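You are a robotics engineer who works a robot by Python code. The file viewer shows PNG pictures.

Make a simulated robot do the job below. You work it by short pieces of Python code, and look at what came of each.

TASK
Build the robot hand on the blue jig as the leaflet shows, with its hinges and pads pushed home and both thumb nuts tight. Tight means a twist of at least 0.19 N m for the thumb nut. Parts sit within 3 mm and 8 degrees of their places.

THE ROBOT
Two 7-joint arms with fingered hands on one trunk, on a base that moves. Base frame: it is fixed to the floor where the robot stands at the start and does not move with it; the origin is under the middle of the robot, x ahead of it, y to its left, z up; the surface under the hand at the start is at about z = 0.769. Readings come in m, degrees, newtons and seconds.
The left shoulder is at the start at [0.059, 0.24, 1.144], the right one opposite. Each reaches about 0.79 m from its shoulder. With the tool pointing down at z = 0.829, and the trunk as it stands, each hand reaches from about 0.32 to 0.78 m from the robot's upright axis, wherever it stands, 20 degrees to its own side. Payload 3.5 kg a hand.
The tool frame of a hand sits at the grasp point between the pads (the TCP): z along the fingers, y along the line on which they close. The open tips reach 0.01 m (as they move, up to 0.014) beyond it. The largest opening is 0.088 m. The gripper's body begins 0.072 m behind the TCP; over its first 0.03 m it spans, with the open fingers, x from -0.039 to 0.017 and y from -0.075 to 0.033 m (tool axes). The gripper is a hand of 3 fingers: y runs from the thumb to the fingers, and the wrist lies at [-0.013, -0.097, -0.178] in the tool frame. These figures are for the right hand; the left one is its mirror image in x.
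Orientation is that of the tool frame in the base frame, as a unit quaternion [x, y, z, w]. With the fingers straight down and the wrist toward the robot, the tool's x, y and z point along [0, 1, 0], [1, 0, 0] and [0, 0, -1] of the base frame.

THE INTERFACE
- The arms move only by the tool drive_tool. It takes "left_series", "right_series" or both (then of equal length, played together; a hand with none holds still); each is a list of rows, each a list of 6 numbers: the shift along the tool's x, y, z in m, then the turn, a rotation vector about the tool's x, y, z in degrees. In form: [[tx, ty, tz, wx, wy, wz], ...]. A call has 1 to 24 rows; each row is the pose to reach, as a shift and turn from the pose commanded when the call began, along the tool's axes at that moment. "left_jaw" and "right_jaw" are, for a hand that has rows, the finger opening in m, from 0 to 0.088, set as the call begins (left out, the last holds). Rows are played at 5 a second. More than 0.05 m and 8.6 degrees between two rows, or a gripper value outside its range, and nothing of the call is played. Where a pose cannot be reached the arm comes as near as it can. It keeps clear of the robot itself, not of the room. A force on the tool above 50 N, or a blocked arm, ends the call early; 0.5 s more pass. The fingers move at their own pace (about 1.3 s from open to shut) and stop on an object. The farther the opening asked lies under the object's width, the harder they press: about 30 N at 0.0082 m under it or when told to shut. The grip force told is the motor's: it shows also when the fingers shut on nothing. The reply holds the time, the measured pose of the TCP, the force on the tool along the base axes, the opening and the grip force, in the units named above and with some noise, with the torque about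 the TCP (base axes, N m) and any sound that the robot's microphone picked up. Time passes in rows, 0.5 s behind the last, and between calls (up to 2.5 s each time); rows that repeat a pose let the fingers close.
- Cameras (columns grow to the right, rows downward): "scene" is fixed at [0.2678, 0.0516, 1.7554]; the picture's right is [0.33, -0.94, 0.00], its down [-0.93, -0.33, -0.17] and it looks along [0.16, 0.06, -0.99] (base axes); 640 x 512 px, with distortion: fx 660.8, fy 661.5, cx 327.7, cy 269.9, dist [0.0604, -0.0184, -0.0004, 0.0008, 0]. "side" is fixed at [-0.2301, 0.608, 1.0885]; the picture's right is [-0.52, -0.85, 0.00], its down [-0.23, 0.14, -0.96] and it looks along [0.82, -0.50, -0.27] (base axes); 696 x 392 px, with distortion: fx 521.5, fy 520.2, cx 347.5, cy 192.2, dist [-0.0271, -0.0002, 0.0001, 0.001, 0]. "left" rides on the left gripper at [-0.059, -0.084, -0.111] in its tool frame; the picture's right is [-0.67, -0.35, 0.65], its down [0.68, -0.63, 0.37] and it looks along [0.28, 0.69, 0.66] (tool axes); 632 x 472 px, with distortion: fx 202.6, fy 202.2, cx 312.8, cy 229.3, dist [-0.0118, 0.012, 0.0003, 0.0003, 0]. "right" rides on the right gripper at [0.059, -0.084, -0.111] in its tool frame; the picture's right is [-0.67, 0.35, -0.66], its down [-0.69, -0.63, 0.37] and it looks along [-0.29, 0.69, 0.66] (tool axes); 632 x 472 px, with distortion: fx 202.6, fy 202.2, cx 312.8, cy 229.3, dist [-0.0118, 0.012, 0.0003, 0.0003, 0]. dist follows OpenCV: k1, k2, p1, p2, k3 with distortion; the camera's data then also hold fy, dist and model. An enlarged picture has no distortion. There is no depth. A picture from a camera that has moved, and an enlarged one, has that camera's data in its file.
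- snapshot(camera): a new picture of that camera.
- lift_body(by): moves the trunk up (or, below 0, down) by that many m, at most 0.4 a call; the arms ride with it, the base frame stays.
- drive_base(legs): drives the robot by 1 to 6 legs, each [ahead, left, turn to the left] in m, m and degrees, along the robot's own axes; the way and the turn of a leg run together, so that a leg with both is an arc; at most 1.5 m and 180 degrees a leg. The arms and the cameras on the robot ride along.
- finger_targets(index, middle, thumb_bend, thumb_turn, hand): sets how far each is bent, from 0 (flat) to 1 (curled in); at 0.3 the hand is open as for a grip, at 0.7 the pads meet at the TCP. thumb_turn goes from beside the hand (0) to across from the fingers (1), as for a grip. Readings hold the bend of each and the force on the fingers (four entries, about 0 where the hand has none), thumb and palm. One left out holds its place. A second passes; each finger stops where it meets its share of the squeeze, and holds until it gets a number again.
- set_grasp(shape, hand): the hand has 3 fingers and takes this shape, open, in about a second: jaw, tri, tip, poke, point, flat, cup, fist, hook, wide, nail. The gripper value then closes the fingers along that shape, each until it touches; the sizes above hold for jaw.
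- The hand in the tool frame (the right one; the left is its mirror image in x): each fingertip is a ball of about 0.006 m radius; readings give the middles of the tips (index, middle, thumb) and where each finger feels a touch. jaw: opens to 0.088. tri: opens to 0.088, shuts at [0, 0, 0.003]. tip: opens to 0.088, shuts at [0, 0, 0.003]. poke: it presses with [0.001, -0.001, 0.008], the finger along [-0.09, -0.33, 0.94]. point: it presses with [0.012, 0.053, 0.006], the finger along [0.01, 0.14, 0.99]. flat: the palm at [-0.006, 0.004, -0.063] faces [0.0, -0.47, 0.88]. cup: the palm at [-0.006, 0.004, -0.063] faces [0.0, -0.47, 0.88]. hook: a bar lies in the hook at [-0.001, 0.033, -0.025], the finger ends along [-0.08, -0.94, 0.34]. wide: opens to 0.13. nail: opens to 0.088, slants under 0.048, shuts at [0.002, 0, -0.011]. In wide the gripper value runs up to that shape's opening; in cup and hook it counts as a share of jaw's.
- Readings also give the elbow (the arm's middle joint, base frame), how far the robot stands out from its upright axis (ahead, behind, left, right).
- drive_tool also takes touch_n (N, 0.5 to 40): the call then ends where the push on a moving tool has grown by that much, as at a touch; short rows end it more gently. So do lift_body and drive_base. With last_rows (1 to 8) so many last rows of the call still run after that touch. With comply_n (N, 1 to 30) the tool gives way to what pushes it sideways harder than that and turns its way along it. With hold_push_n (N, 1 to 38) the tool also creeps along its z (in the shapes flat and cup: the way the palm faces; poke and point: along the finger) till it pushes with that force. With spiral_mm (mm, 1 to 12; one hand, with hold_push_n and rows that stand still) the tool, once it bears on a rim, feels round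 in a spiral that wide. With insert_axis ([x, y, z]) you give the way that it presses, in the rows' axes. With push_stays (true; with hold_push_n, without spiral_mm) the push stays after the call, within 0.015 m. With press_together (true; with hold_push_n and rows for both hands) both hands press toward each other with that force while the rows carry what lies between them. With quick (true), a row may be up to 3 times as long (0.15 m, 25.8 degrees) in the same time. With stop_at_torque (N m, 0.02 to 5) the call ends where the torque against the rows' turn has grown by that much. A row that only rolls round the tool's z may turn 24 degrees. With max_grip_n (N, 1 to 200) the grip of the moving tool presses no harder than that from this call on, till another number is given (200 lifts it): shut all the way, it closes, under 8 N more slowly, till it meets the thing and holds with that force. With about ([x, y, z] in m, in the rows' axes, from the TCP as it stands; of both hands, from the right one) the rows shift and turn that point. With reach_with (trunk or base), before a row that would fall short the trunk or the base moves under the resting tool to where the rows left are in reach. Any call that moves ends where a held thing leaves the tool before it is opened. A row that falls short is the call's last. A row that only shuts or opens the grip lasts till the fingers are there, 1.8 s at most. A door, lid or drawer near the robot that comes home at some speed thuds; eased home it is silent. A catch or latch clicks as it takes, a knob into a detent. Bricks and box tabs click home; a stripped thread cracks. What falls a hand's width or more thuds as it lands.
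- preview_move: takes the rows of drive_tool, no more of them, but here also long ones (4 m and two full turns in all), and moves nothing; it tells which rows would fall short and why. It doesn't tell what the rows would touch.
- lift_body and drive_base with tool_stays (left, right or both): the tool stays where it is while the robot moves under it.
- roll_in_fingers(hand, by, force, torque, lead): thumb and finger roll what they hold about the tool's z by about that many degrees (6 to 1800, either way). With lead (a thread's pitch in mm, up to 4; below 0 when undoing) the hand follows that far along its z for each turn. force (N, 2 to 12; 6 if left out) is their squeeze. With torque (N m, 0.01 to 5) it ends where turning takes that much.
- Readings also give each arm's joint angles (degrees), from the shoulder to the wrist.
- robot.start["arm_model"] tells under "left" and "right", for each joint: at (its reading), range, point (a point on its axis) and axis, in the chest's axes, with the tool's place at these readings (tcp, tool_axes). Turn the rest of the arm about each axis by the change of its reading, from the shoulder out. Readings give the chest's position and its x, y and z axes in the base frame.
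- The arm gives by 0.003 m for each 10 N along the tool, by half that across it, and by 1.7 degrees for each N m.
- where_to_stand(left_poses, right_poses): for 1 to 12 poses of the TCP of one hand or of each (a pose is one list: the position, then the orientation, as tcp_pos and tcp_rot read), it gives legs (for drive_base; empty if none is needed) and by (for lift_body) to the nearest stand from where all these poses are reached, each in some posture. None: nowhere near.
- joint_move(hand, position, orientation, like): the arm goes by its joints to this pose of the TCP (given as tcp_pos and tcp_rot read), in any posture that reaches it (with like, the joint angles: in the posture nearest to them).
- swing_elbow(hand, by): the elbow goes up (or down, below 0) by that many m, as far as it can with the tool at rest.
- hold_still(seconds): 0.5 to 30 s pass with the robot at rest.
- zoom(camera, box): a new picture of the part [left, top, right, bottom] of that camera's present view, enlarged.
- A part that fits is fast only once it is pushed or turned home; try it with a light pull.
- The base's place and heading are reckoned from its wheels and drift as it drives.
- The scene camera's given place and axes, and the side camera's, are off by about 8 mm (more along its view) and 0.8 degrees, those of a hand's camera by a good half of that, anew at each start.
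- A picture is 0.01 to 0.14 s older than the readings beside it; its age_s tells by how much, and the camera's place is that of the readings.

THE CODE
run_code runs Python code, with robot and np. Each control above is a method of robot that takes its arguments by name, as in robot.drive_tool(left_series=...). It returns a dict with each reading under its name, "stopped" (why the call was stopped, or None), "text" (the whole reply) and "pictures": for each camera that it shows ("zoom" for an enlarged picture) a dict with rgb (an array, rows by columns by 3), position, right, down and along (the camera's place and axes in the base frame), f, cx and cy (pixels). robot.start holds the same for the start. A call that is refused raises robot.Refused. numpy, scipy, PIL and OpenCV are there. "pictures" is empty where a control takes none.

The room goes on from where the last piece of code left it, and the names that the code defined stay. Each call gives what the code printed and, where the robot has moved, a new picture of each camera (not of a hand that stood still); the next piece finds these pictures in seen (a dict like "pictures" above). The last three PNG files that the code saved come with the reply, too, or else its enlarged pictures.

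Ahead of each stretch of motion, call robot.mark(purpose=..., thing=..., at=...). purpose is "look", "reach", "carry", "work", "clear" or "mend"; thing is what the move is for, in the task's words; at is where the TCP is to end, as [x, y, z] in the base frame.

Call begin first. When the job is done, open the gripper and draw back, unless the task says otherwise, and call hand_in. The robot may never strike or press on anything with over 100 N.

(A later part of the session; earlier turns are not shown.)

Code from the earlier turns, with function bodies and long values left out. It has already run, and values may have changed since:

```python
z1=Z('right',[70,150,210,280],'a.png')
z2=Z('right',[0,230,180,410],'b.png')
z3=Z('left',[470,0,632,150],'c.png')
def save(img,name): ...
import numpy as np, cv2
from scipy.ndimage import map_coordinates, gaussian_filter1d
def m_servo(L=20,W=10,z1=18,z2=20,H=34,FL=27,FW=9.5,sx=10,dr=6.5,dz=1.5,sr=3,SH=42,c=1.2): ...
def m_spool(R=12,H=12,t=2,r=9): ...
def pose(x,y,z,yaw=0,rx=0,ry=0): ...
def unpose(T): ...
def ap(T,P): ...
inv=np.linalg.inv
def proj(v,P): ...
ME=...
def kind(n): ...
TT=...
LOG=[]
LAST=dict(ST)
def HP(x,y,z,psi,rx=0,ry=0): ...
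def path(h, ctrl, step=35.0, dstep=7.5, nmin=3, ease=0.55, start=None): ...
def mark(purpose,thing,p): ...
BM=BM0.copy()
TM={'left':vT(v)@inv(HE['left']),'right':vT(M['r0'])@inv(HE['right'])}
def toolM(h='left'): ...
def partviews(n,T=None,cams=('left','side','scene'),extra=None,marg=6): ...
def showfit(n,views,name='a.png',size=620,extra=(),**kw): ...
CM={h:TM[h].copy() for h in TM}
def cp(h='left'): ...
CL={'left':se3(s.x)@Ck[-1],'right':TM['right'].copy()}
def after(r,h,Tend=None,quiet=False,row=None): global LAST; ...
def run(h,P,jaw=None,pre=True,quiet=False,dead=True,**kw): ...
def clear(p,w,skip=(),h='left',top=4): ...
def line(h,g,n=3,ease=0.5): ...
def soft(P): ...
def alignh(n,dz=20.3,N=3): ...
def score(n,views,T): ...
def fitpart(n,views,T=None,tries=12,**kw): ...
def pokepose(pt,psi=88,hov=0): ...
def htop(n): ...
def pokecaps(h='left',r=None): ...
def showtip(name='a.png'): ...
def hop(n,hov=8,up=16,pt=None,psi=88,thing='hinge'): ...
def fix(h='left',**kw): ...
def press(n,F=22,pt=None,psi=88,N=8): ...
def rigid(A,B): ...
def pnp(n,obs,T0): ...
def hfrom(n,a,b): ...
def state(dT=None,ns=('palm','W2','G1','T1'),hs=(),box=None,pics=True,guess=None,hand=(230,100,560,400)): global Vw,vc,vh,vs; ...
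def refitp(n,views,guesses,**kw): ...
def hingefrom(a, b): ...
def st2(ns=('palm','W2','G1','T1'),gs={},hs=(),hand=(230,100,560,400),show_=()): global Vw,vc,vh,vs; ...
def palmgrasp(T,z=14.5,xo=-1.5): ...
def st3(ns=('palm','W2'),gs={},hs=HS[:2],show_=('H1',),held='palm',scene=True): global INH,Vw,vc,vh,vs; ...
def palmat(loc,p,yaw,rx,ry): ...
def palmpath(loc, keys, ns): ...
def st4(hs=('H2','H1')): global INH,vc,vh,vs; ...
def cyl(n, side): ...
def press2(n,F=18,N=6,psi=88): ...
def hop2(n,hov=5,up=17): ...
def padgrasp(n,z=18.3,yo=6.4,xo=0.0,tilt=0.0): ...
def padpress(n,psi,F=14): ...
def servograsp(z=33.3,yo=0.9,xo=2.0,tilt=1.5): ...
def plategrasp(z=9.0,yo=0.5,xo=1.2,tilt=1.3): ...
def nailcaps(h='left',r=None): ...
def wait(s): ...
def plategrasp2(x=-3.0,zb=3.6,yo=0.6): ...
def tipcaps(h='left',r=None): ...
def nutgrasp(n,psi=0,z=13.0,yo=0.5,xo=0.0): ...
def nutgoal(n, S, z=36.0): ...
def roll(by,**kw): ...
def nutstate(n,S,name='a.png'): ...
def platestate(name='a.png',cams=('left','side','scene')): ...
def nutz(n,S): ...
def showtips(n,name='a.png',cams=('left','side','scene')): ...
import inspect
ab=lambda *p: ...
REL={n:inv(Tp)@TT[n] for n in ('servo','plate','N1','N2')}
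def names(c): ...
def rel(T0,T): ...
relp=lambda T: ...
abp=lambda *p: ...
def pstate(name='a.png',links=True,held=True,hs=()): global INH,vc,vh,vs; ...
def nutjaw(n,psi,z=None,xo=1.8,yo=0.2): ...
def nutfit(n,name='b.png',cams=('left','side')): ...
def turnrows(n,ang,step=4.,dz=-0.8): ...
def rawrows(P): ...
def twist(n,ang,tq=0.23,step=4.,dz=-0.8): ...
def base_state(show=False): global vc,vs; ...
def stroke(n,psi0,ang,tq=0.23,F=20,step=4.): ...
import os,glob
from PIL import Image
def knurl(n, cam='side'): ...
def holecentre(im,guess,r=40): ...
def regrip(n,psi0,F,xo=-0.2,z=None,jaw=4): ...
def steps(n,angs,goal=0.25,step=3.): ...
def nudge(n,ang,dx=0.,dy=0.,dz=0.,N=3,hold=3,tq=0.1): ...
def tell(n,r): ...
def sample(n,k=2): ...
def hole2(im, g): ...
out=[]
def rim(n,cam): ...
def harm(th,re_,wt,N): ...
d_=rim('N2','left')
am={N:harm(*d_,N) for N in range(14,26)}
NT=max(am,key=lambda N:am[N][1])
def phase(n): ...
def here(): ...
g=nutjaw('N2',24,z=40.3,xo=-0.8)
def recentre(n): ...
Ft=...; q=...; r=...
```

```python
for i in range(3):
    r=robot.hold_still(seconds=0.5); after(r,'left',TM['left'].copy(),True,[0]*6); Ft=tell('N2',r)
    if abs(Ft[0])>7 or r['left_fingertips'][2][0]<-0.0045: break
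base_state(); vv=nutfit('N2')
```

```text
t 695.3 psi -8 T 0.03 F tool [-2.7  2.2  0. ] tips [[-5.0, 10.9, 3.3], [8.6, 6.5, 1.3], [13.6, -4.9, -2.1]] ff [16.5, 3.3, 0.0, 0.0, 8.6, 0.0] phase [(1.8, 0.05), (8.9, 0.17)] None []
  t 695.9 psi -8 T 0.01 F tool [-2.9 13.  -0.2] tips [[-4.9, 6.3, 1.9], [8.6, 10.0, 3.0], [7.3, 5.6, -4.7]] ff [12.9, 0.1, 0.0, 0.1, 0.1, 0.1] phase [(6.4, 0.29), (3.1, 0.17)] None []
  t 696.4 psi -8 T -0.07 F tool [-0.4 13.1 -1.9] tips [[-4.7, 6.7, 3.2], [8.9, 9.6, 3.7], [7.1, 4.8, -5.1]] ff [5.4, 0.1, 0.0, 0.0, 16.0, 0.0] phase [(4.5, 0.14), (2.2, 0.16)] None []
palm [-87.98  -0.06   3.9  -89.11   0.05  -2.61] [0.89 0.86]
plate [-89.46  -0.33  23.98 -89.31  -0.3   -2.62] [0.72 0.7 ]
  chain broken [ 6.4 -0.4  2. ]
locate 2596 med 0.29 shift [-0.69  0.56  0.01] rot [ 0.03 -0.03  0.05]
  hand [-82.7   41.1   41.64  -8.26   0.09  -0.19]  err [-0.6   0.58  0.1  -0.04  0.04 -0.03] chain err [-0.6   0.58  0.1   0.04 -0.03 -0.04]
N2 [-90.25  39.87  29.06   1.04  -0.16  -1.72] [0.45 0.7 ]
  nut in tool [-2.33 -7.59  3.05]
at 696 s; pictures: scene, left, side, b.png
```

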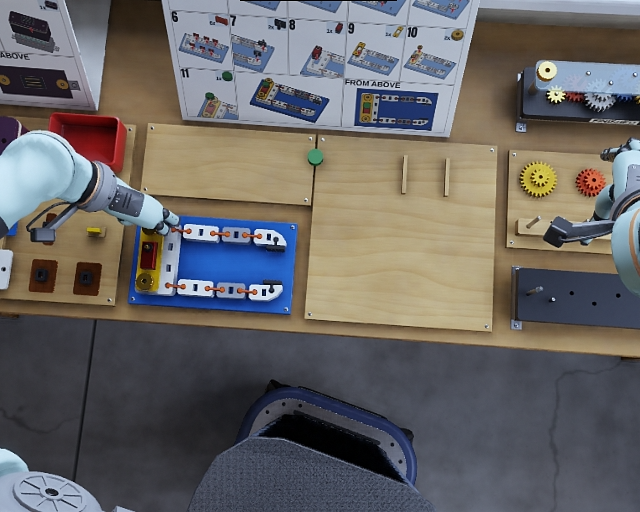

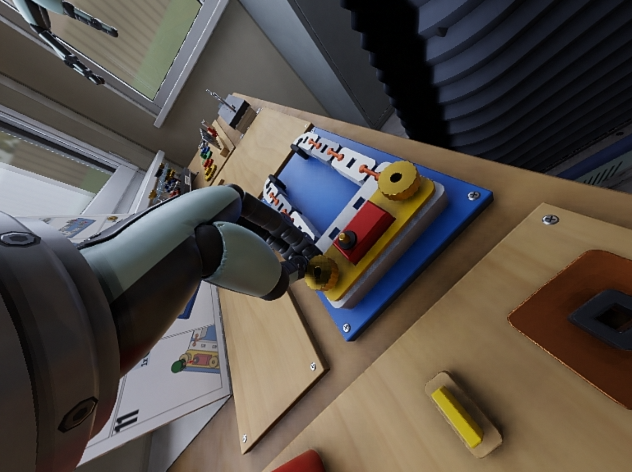

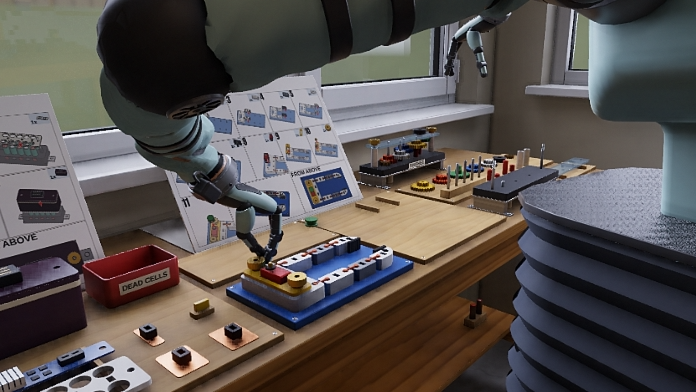

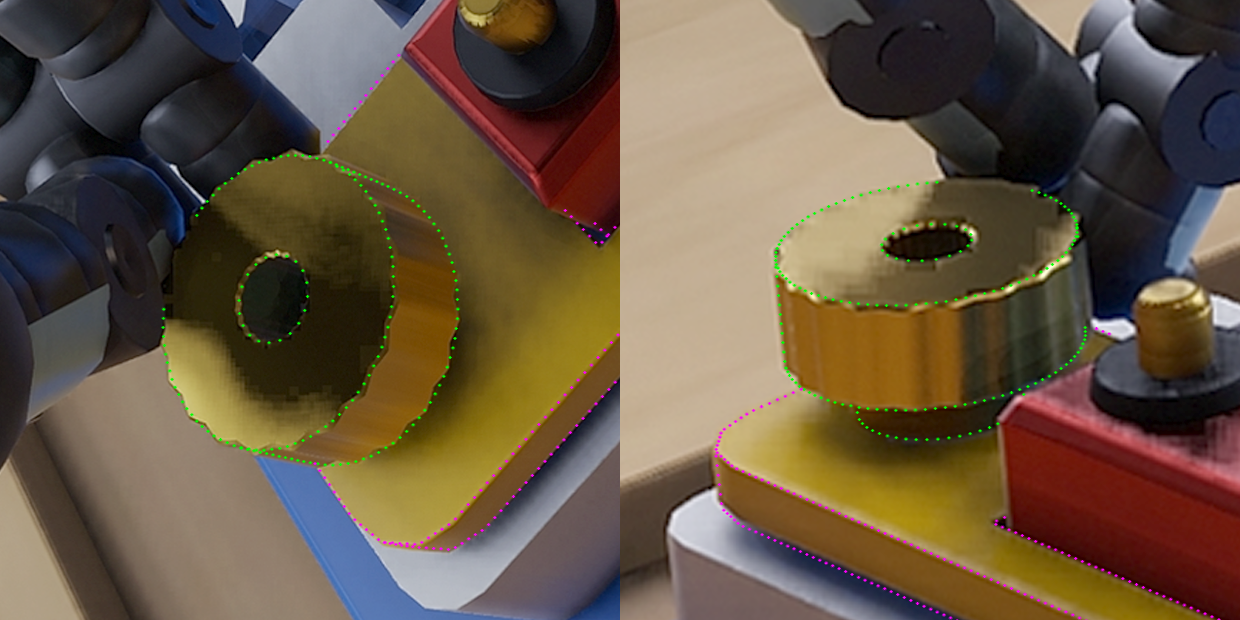

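```python
for x in LOG[-6:]:
    print([l for l in x[4]['text'].split('\n') if not l.startswith(('left_','right','trunk','robot x','stands','chest','left joints'))], x[4]['left_grip_force'], x[4]['left_bend'])
mark('mend','thumb nut',cp('left')+[0,0,18,0,0,0])
r=robot.finger_targets(index=0.6,middle=0.6,hand='left'); after(r,'left',None,row=[0]*6); print(r['left_bend'])
TT['palm']=pose(-88,0.3,3.2,-90); TT['plate']=pose(-88.6,0.0,23.6,-90)
base_state(); TT['N2']=pose(*(TT['palm']@REL['N2'])[:2,3],28.3,0)
tp=ap(toolM(),np.array(LAST['left_fingertips'])*1000); print(tp.round(1), np.linalg.norm(tp[:,:2]-TT['N2'][:2,3],axis=1).round(1))
vv=nutfit('N2'); print(phase('N2'))
```

```text
['time: 690.9', 'stops so far: 1, the hardest at 58 N'] 24.1 [0.64, 0.67, 0.61, 1.0]
['time: 692.4', 'stops so far: 1, the hardest at 58 N'] 24.2 [0.63, 0.67, 0.61, 1.0]
['time: 694.8', 'stops so far: 1, the hardest at 58 N'] 23.8 [0.63, 0.66, 0.61, 1.0]
['time: 695.3', 'stops so far: 1, the hardest at 58 N'] 23.7 [0.66, 0.7, 0.64, 1.0]
['time: 695.9', 'stops so far: 1, the hardest at 58 N'] 13.6 [0.7, 0.67, 0.71, 1.0]
['time: 696.4', 'stops so far: 1, the hardest at 58 N'] 3.8 [0.69, 0.66, 0.76, 1.0]
t 697.4 stopped: None | hand [-87.24  40.53  40.84  -8.26   0.02   0.06] read [-86.6  37.5  41.2  -8.2  -0.1   0.1] w 0.0021 grip 1.8 F [1.6, -3.1, 1.2] Tq [0.0, 0.01, -0.05]
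  tips [[-0.0052, 0.0177, 0.0027], [0.0098, 0.0165, 0.0033], [0.0066, 0.0094, -0.0065]] ff [0.0, 0.0, 0.1, 0.0, 3.7, 0.1] q [19.9, 75.1, -33.9, 93.5, 131.9, -69.7, -62.1] elbow [0.1208, 0.5235, 1.0889]
  TEXT: ['stops so far: 1, the hardest at 58 N', 'left_mean force: [2.37, -6.31, 1.71]', 'left_touch: [-, -, [0.0052, 0.0048, -0.0033]]']
[0.6, 0.6, 0.78, 1.0]
palm [-88.74   0.12   3.45 -89.28  -0.1    1.02] [0.46 0.6 ]
plate [-90.13  -0.06  22.08 -89.23  -0.11   6.52] [0.69 0.87]
locate 2192 med 0.44 shift [-1.64  1.78 -0.9 ] rot [ 0.06 -0.07  0.07]
  hand [-87.48  42.01  40.45  -8.25   0.04  -0.02]  err [-0.25  1.48 -0.39  0.01  0.01 -0.08] chain err [-0.25  1.48 -0.39  0.01 -0.08  0.01]
[[-70.7  34.3  37.7]
 [-69.7  49.3  37.2]
 [-77.2  47.2  47. ]] [19.  21.1 13.5]
N2 [-89.84  39.69  29.01  -0.71  -1.07  -2.16] [0.42 0.61]
  nut in tool [-2.51 -2.37  1.94]
[(8.7, 0.16), (16.4, 0.11)]
at 697 s; pictures: scene, left, side, b.png
```

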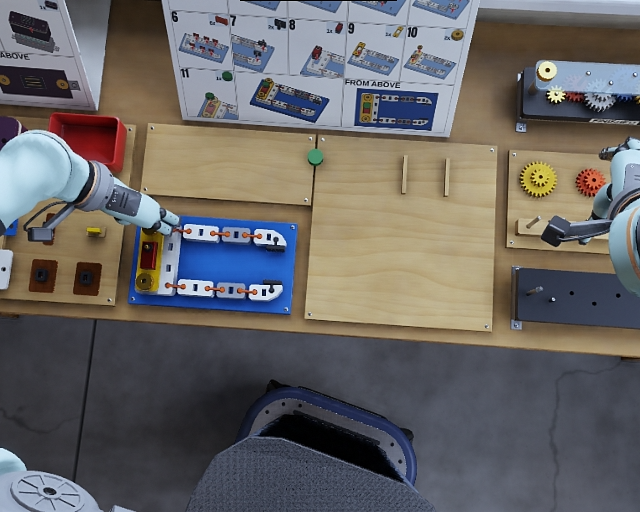

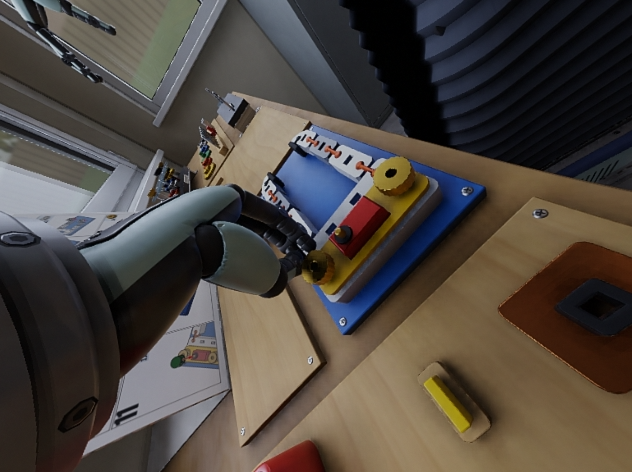

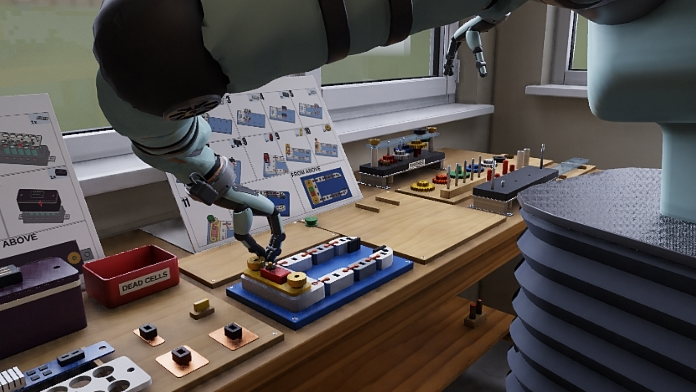

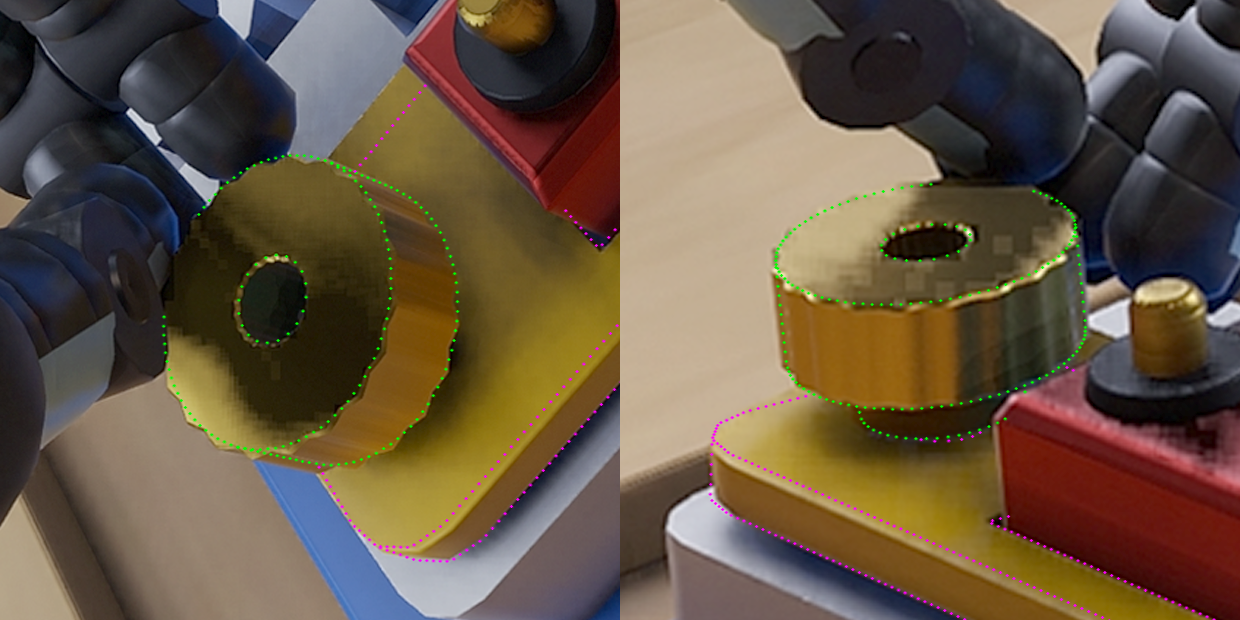

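```python
c=cp('left')
r=run('left',[c+[1,0.3,3,0,0,0],c+[1.5,0.5,9,0,0,0],c+[0.5,0,16,0,0,0],c+[0,-0.5,19,0,0,0]])
TT['palm']=pose(-88,0.3,3.2,-90); TT['plate']=pose(-88.6,0.0,23.6,-90)
base_state(); TT['N2']=pose(*(TT['palm']@REL['N2'])[:2,3],28.3,0)
vv=nutfit('N2'); print(phase('N2'))
TT['N1']=pose(*(TT['palm']@REL['N1'])[:2,3],28.5,0); vv=nutfit('N1','c.png'); print(phase('N1'))
```

```text
t 698.7 stopped: None | hand [-87.48  41.51  59.45  -8.25   0.04  -0.02] read [-86.4  38.7  58.1  -8.1   0.    0.1] w 0.0033 grip 0.0 F [0.7, 0.5, 0.4] Tq [0.03, 0.03, 0.0]
  tips [[-0.0047, 0.0174, 0.0041], [0.0098, 0.0165, 0.0033], [0.0073, 0.0064, -0.0052]] ff [0.0, 0.0, 0.0, 0.1, 0.0, 0.0] q [20.1, 77.5, -33.1, 95.8, 133.2, -70.2, -60.3] elbow [0.1214, 0.5246, 1.1049]
  TEXT: ["left joints allow a turn about the tool's z of: [190.0, -40.0]", 'stops so far: 1, the hardest at 58 N']
palm [-88.02  -0.29   3.25 -89.24   0.03   0.05] [0.89 0.93]
plate [-88.87  -0.6   23.46 -89.2   -0.13   0.18] [0.7  0.84]
locate 2781 med 0.32 shift [-1.46  0.65 -0.58] rot [ 0.06 -0.06  0.03]
  hand [-87.63  41.28  57.69  -8.13   0.02   0.01]  err [-0.14 -0.22 -1.76  0.12 -0.02  0.03] chain err [-0.2   0.15 -1.86 -0.01  0.01  0.12]
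N2 [-88.85  39.35  28.44  -1.67  -0.53   0.16] [0.5  0.68]
  nut in tool [-2.   -0.92 19.75]
[(11.2, 0.24), (11.4, 0.18)]
N1 [-87.59 -40.33  28.37   1.13  -0.05   0.02] [0.5  0.69]
  nut in tool [-80.78  11.58  19.79]
[(12.4, 0.23), (12.3, 0.21)]
at 699 s; pictures: scene, left, side, b.png, c.png
```

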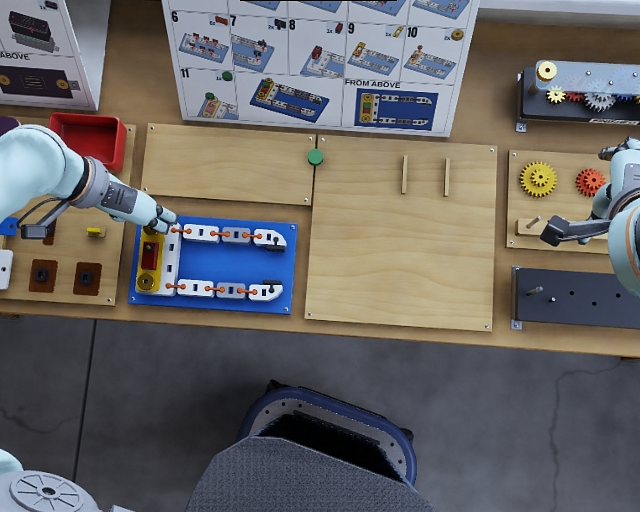

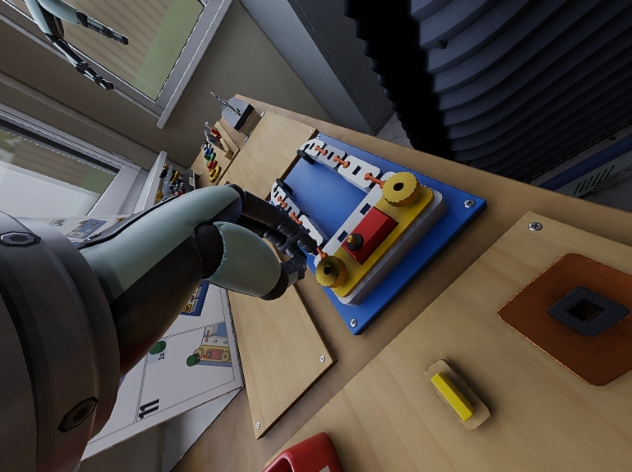

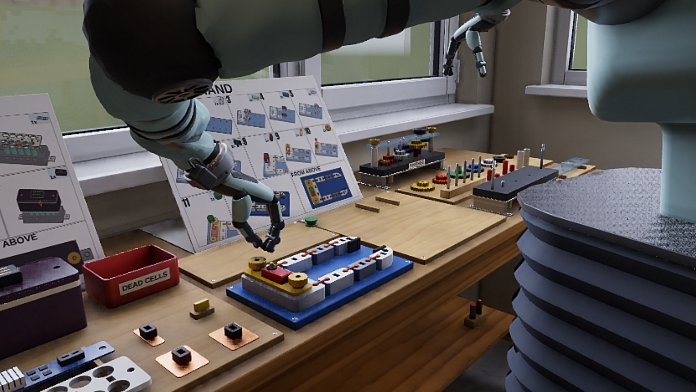

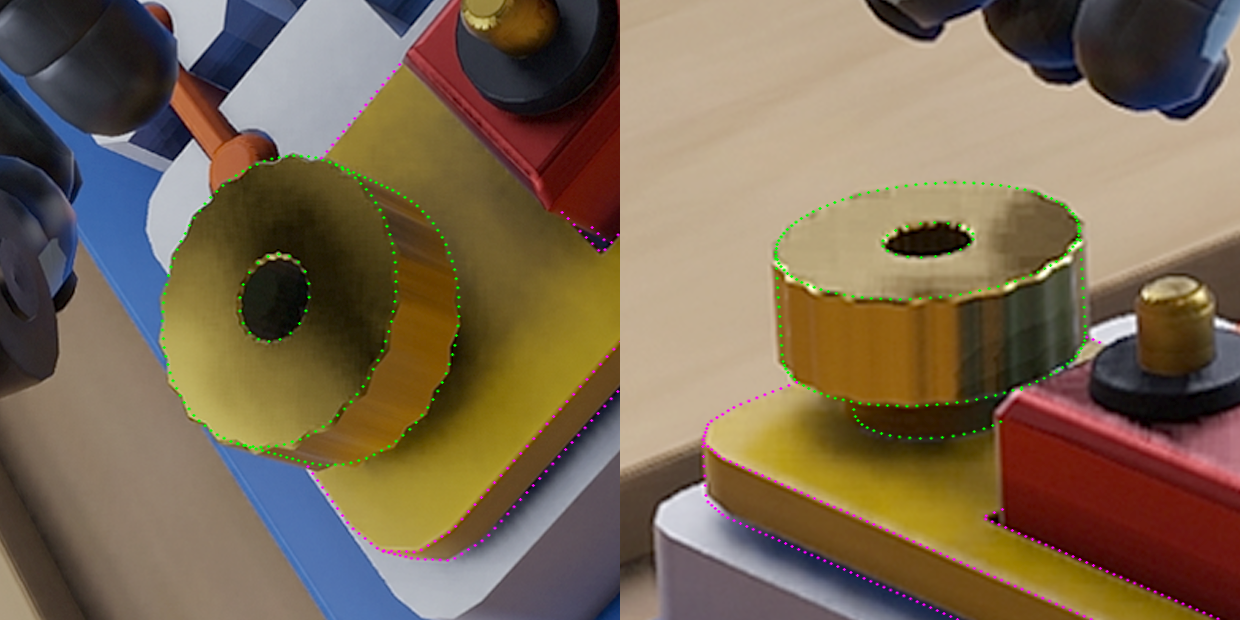

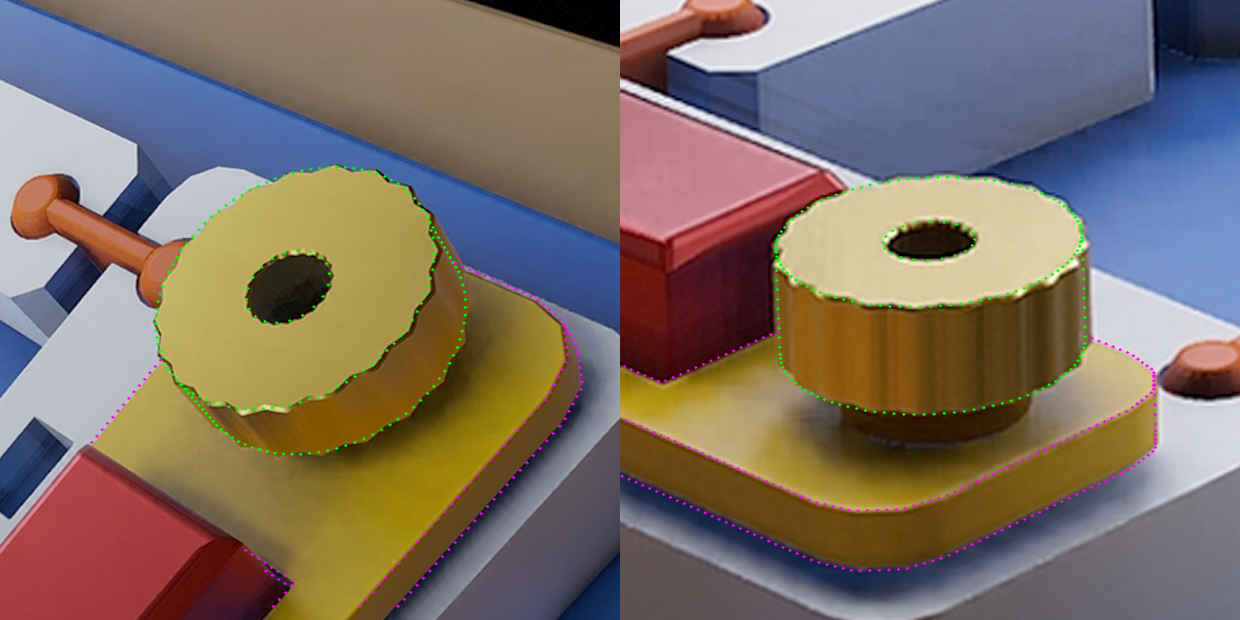

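```python
zs=sorted(glob.glob('pics/*zoom*.png'),key=lambda s:int(os.path.basename(s).split('_')[0]))
w0=partviews('N1',cams=('side',),marg=14)[0]; c0=TT['N1'][:3,3]+[0,0,14]; h0=hole2(w0['rgb'],proj(w0,c0[None])[0]); sc_=696/701.
th=np.radians(np.arange(0,360,1.0)); rs=np.arange(10.0,14.0,0.08)
uv0=proj(w0,(c0+np.stack([np.cos(th)[:,None]*rs,np.sin(th)[:,None]*rs,0*th[:,None]*rs],-1)).reshape(-1,3)).reshape(len(th),len(rs),2)
strips=[]
for k_,h in out+[(0,None)]:
    if k_: im=np.array(Image.open('pics/%d_zoom.png'%k_).convert('RGB')); uv=(uv0-h0[:2])*sc_+h[:2]
    else: im=w0['rgb']; uv=uv0
    imb=cv2.GaussianBlur(im.astype(np.float32),(0,0),0.6)
    pr=np.stack([map_coordinates(imb[:,:,k],[uv[...,1],uv[...,0]],order=1,mode='nearest') for k in range(3)],-1)
    gr=np.linalg.norm(np.diff(gaussian_filter1d(pr,1.5,axis=1),axis=1),axis=2); j=gr.argmax(1)
    print(k_,harm(th,rs[j],np.minimum(gr.max(1),8)*((j>1)&(j<len(rs)-4)),20),end='; ')
    s_=cv2.resize(pr.transpose(1,0,2).clip(0,255).astype(np.uint8),(1800,50)); cv2.putText(s_,str(k_),(5,20),0,0.6,(0,255,0),2); strips.append(s_)
S_=np.vstack(strips); S_[::3,(np.arange(20)*90+25)]=(0,255,0); save(S_,'a.png')
```

```text
3161 (4.8, 0.21); 3204 (13.2, 0.21); 3270 (1.7, 0.18); 3319 (7.6, 0.23); 3360 (10.6, 0.21); 3402 (11.8, 0.22); 3421 (12.0, 0.17); 3455 (13.2, 0.21); 3470 (13.2, 0.23); 3488 (10.4, 0.19); 3507 (12.1, 0.22); 3533 (12.0, 0.22); 3550 (12.1, 0.22); 3570 (16.5, 0.18); 3589 (12.8, 0.2); 3591 (12.8, 0.2); 3592 (12.8, 0.2); 3609 (12.5, 0.22); 3623 (12.3, 0.2); 3625 (13.3, 0.19); 3641 (13.4, 0.19); 3647 (5.7, 0.2); 3664 (9.5, 0.17); 3666 (8.2, 0.16); 3668 (9.3, 0.15); 3684 (9.1, 0.17); 3702 (13.0, 0.2); 3703 (13.0, 0.2); 0 (12.2, 0.23);
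at 699 s; pictures: a.png
```

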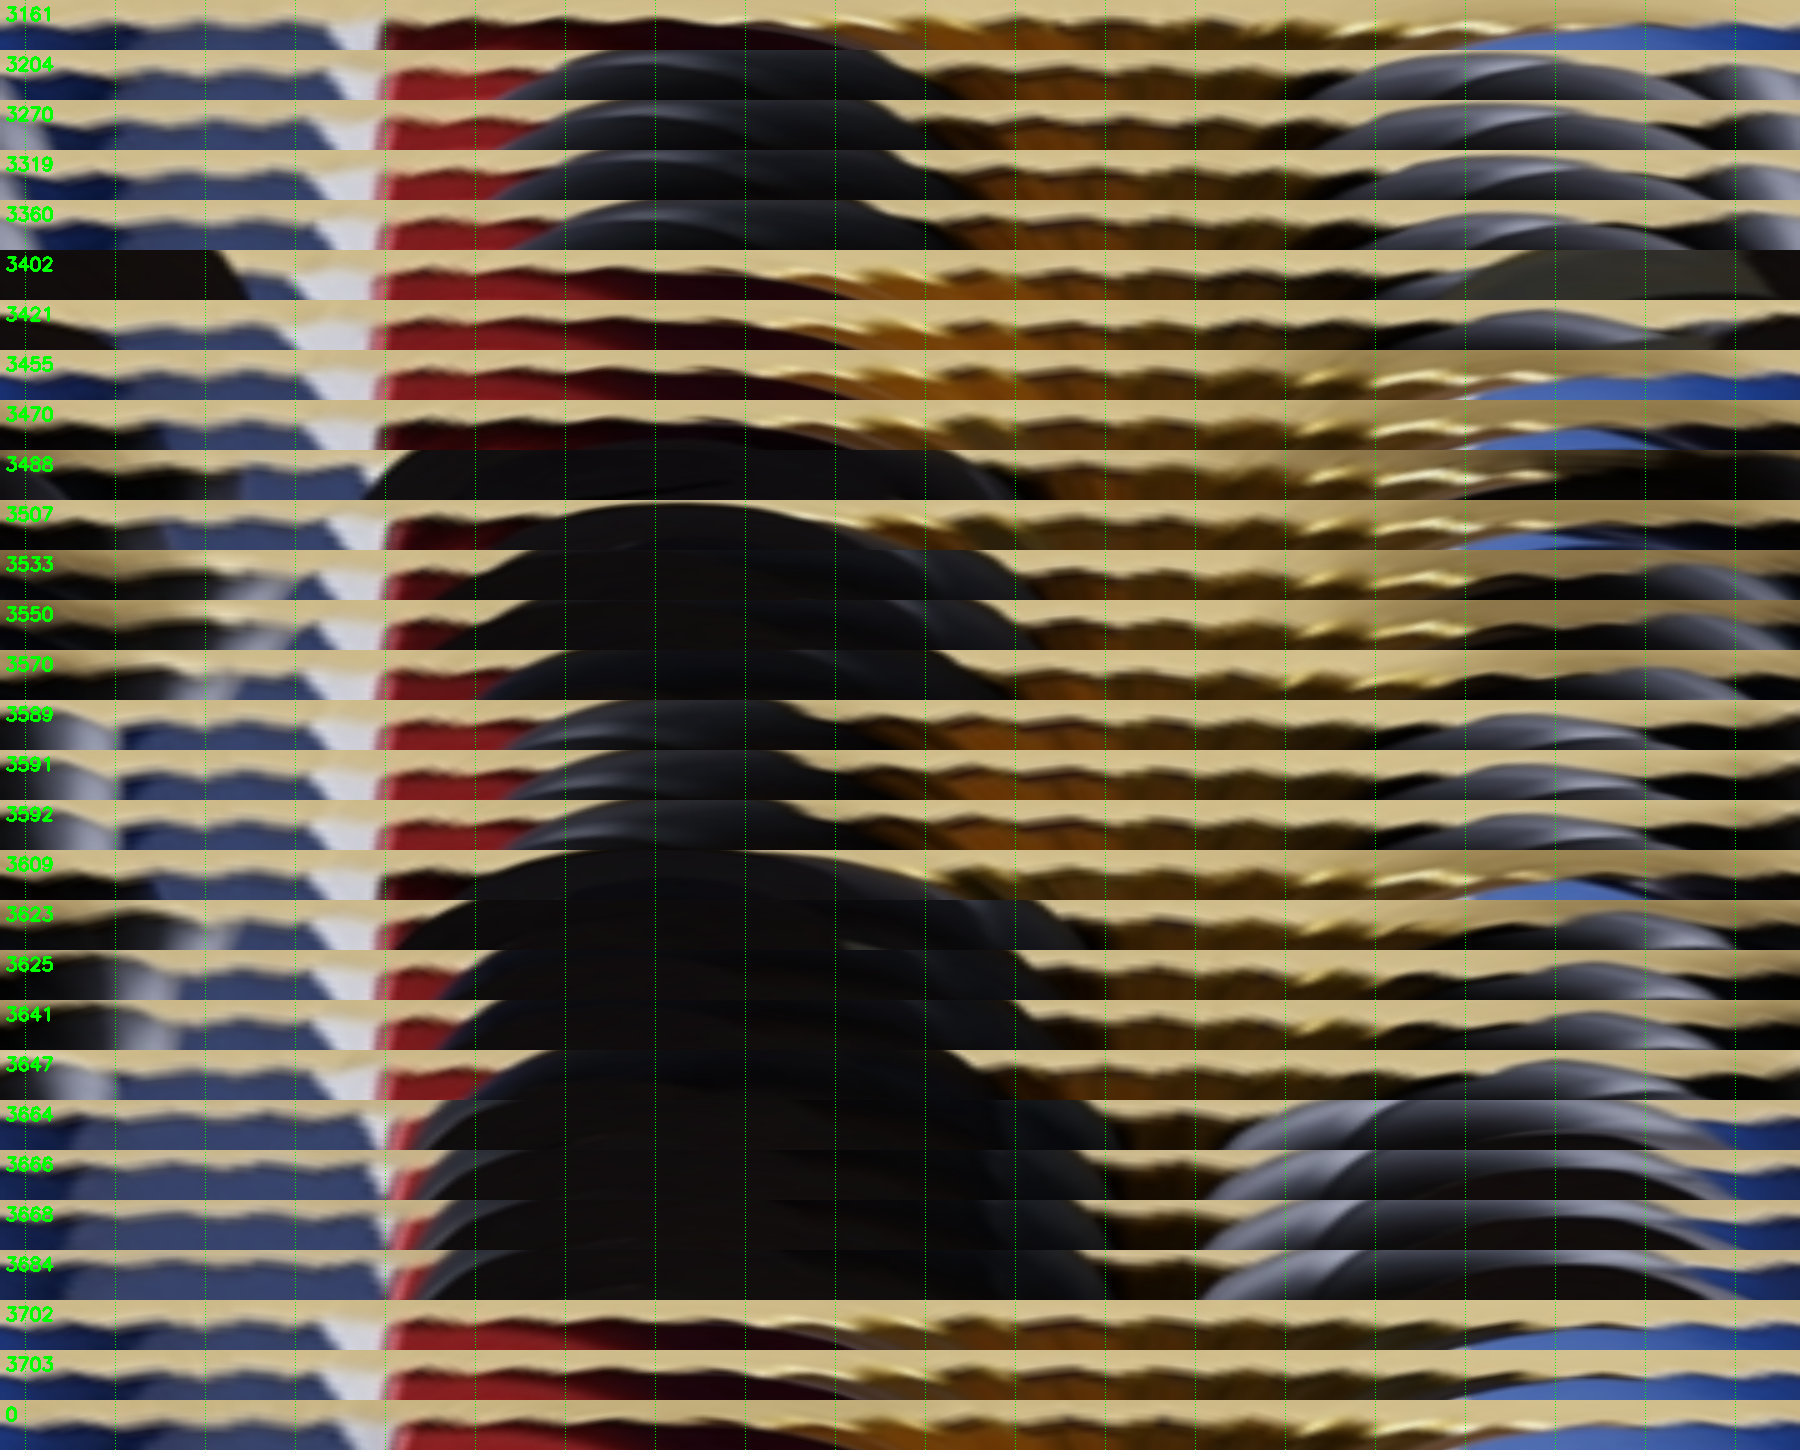

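```python
snd=set()
for x in LOG:
    for l in x[4]['text'].split('\n'):
        if not l.startswith(('time','left_','right','trunk','robot x','stands','chest','left joints','stops so','fingers rolled','strokes')): snd.add((x[1],l[:110]))
print(sorted(snd)[-25:])
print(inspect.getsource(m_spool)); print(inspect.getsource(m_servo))
z1=robot.zoom(camera='scene',box=[185,70,265,134])['pictures']['zoom']['rgb']
z2=robot.zoom(camera='scene',box=[245,70,335,134])['pictures']['zoom']['rgb']
z3=robot.zoom(camera='scene',box=[345,80,440,140])['pictures']['zoom']['rgb']
vv=partviews('Sp',cams=('scene','side','left'),marg=6); refitp('Sp',vv,[unpose(TT['Sp'])],rngs=(6,3,2),dof=3); showfit('Sp',vv,'b.png',520,marg=1.8)
save(np.hstack([cv2.resize(z,(int(z.shape[1]*520/z.shape[0]),520),interpolation=cv2.INTER_CUBIC) for z in (z1,z2,z3)]),'a.png')
```

```text
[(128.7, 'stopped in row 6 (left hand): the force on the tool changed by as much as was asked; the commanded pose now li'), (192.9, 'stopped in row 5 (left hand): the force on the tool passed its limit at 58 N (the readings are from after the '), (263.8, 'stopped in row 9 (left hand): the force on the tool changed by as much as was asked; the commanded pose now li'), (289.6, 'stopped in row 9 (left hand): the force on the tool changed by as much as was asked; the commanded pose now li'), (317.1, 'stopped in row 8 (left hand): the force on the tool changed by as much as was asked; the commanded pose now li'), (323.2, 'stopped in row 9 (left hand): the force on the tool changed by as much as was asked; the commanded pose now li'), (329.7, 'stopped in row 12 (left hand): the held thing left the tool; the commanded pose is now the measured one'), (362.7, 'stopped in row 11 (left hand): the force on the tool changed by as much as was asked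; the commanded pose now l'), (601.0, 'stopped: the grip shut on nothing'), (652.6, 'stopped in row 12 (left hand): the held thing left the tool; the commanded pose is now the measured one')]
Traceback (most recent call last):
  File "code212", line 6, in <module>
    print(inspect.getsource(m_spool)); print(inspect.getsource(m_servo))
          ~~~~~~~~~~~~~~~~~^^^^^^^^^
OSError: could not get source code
at 699 s; pictures: none, as the robot has not moved
```

```python
print(ME['Sp'].V.min(0) if 'Sp' in ME else kind('Sp'), np.unique(ME[kind('Sp')].V[:,2].round(2)), np.unique(ME['servo'].V[:,2].round(2)))
V_=ME['servo'].V; 
for z in np.unique(V_[:,2].round(2))[-5:]:
    q=V_[abs(V_[:,2]-z)<0.01]; print(z,q.min(0).round(2),q.max(0).round(2))
z1=robot.zoom(camera='scene',box=[185,70,265,134])['pictures']['zoom']['rgb']
z2=robot.zoom(camera='scene',box=[245,70,335,134])['pictures']['zoom']['rgb']
z3=robot.zoom(camera='scene',box=[345,80,440,140])['pictures']['zoom']['rgb']
vv=partviews('Sp',cams=('scene','side','left'),marg=6); refitp('Sp',vv,[unpose(TT['Sp'])],rngs=(6,3,2),dof=3); showfit('Sp',vv,'b.png',520,marg=1.8)
save(np.hstack([cv2.resize(z,(int(z.shape[1]*520/z.shape[0]),520),interpolation=cv2.INTER_CUBIC) for z in (z1,z2,z3)]),'a.png')
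```

```text
[-12. -12.   0.] [ 0.   2.4  9.6 12. ] [ 0.   1.  18.1 20.3 34.7 36.  38.1 43.5 44.3]
34.7 [-19.8  -9.9  34.7] [19.8  9.9 34.7]
36.0 [-18.5  -8.6  36. ] [18.5  8.6 36. ]
38.1 [ 3.8 -6.7 38.1] [17.2  6.7 38.1]
43.5 [ 7.84 -2.66 43.5 ] [13.16  2.66 43.5 ]
44.3 [ 8.64 -1.86 44.3 ] [12.36  1.86 44.3 ]
Sp [141.94 175.48   0.    -0.14   0.     0.  ] [0.82 0.84]
at 699 s; pictures: b.png, a.png
```

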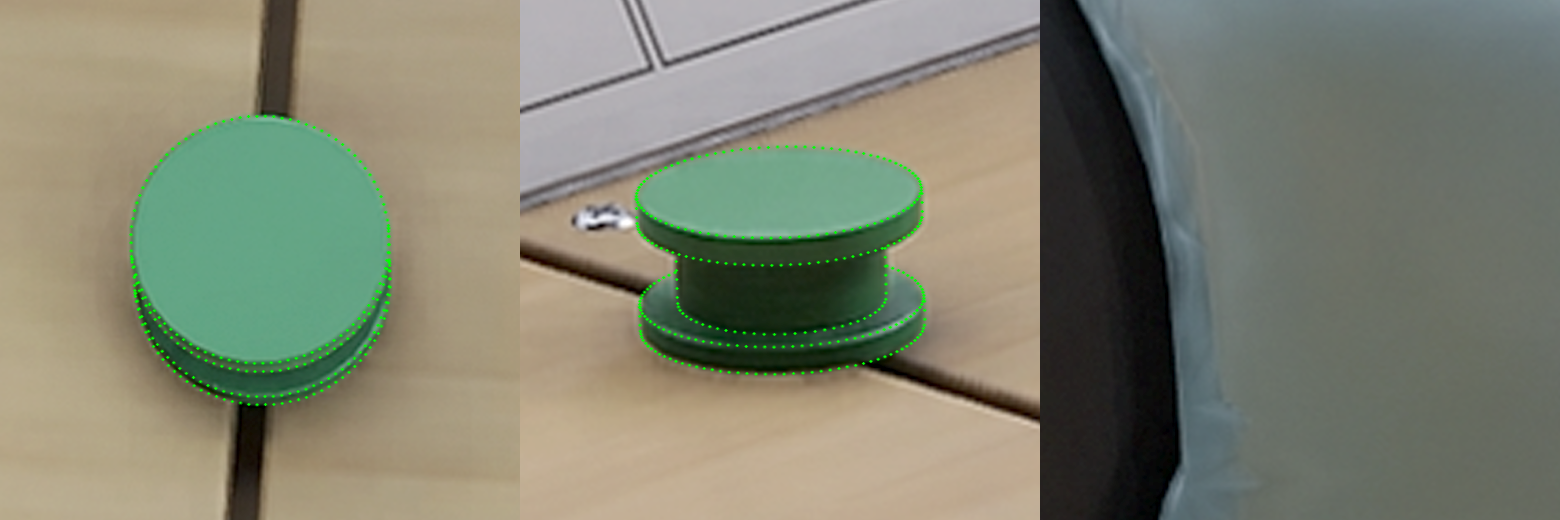

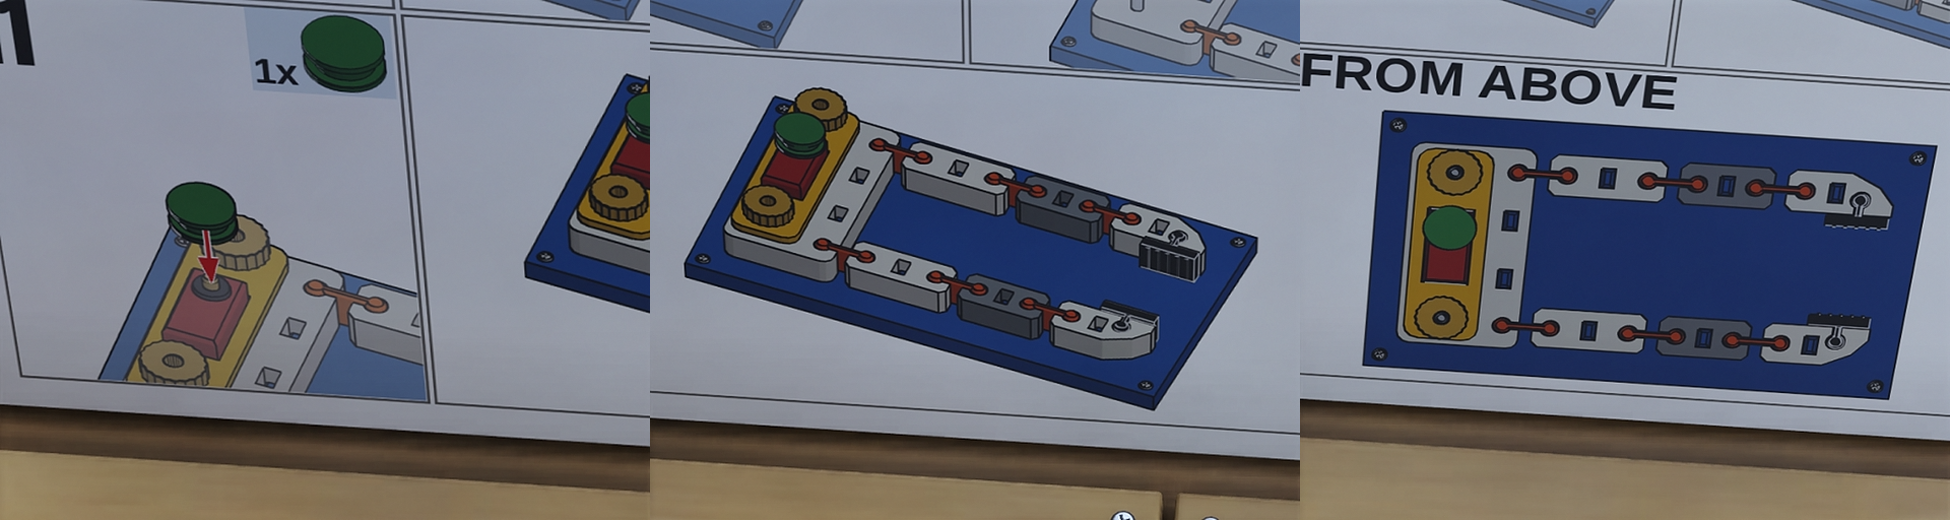

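```python
TT['servo']=TT['palm']@REL['servo']
vv=partviews('servo',marg=6); refitp('servo',vv,[unpose(TT['servo'])],rngs=(4,2.5,2)); print('shaft',ap(TT['servo'],[10.5,0,44.3]).round(2))
def spgrasp(psi,z=11.6,xo=1.2,yo=0.2):
    T=HP(0,0,0,psi); return np.r_[TT['Sp'][:2,3]-xo*T[:2,0]-yo*T[:2,1],z,psi,0,0]
g=spgrasp(10); c=cp('left'); hv=g+[0,0,13,0,0,0]
P=soft(path('left',[np.r_[c[:2]+[8,5],72,c[3:]],np.r_[20,105,85,2,0,0],np.r_[g[:2]-[10,6],68,9,0,0],np.r_[g[:2],42,g[3:]],hv],start=c,step=32))
for p in P: print(p.round(1),clear(p,40,top=1))
mark('reach','spool',g)
r=run('left',P,jaw=40); fix()
vv=partviews('Sp',marg=14); refitp('Sp',vv,[unpose(TT['Sp'])],rngs=(6,3,2),dof=3); showfit('Sp',vv,'b.png',520,marg=2.4)
print('spool in tool',ap(inv(toolM()),ap(TT['Sp'],[0,0,6])).round(2))
```

```text
servo [-88.4   -0.75   2.6   91.2   -0.06   0.41] [0.58 0.66 0.62]
shaft [-88.3    9.79  46.88]
[-77.6  47.4  66.6  -7.6   0.    0. ] [(15.6, 'N2')]
[-61.1  57.2  72.6  -6.2   0.    0. ] [(21.9, 'N2')]
[-40.1  69.6  77.   -4.1   0.    0. ] [(34.9, 'N2')]
[-15.9  83.9  80.   -1.7   0.    0. ] [(54.9, 'G2')]
[10.5 99.2 81.3  0.7  0.   0. ] [(64.3, 'G2')]
[ 38.  115.   80.6   2.9   0.    0. ] [(75.0, 'T2')]
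[ 65.4 130.6  78.    4.8   0.    0. ] [(73.5, 'Sp')]
[ 91.7 145.5  73.8   6.5   0.    0. ] [(55.3, 'Sp')]
[115.7 159.1  68.    8.    0.    0. ] [(46.4, 'Sp')]
[135.2 170.2  57.9   9.4   0.    0. ] [(36.9, 'Sp')]
[141.  173.7  39.    9.9   0.    0. ] [(21.1, 'Sp')]
[141.7 174.1  28.6  10.    0.    0. ] [(13.3, 'Sp')]
[141.9 174.3  24.6  10.    0.    0. ] [(11.0, 'Sp')]
t 702.4 stopped: None | hand [141.95 174.26  24.6   10.     0.     0.  ] read [141.7 171.6  24.6   9.9  -0.2   0.1] w 0.0383 grip 0.1 F [0.7, 0.2, 0.2] Tq [0.01, 0.04, 0.01]
  tips [[-0.0048, 0.0249, 0.004], [0.0092, 0.0255, 0.0032], [0.0004, -0.0265, 0.0027]] ff [0.0, 0.0, 0.0, 0.1, 0.0, 0.0] q [53.0, 40.8, -49.6, 63.7, 106.4, -61.5, -32.4] elbow [0.281, 0.3812, 1.0364]
  TEXT: ["left joints allow a turn about the tool's z of: [40.0, -170.0]", 'stops so far: 1, the hardest at 58 N']
locate 664 med 0.31 shift [-0.48  0.3  -1.35] rot [ 0.03 -0.02  0.04]
  hand [141.5  173.72  22.63   9.87  -0.18   0.07]  err [-0.45 -0.54 -1.97 -0.13 -0.18  0.07] chain err [-0.45 -0.54 -1.97 -0.18  0.07 -0.13]
Sp [141.96 175.43   0.     4.11   0.     0.  ] [0.51 0.77 0.72]
spool in tool [ 1.65  0.78 16.63]
at 702 s; pictures: scene, left, side, b.png
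```

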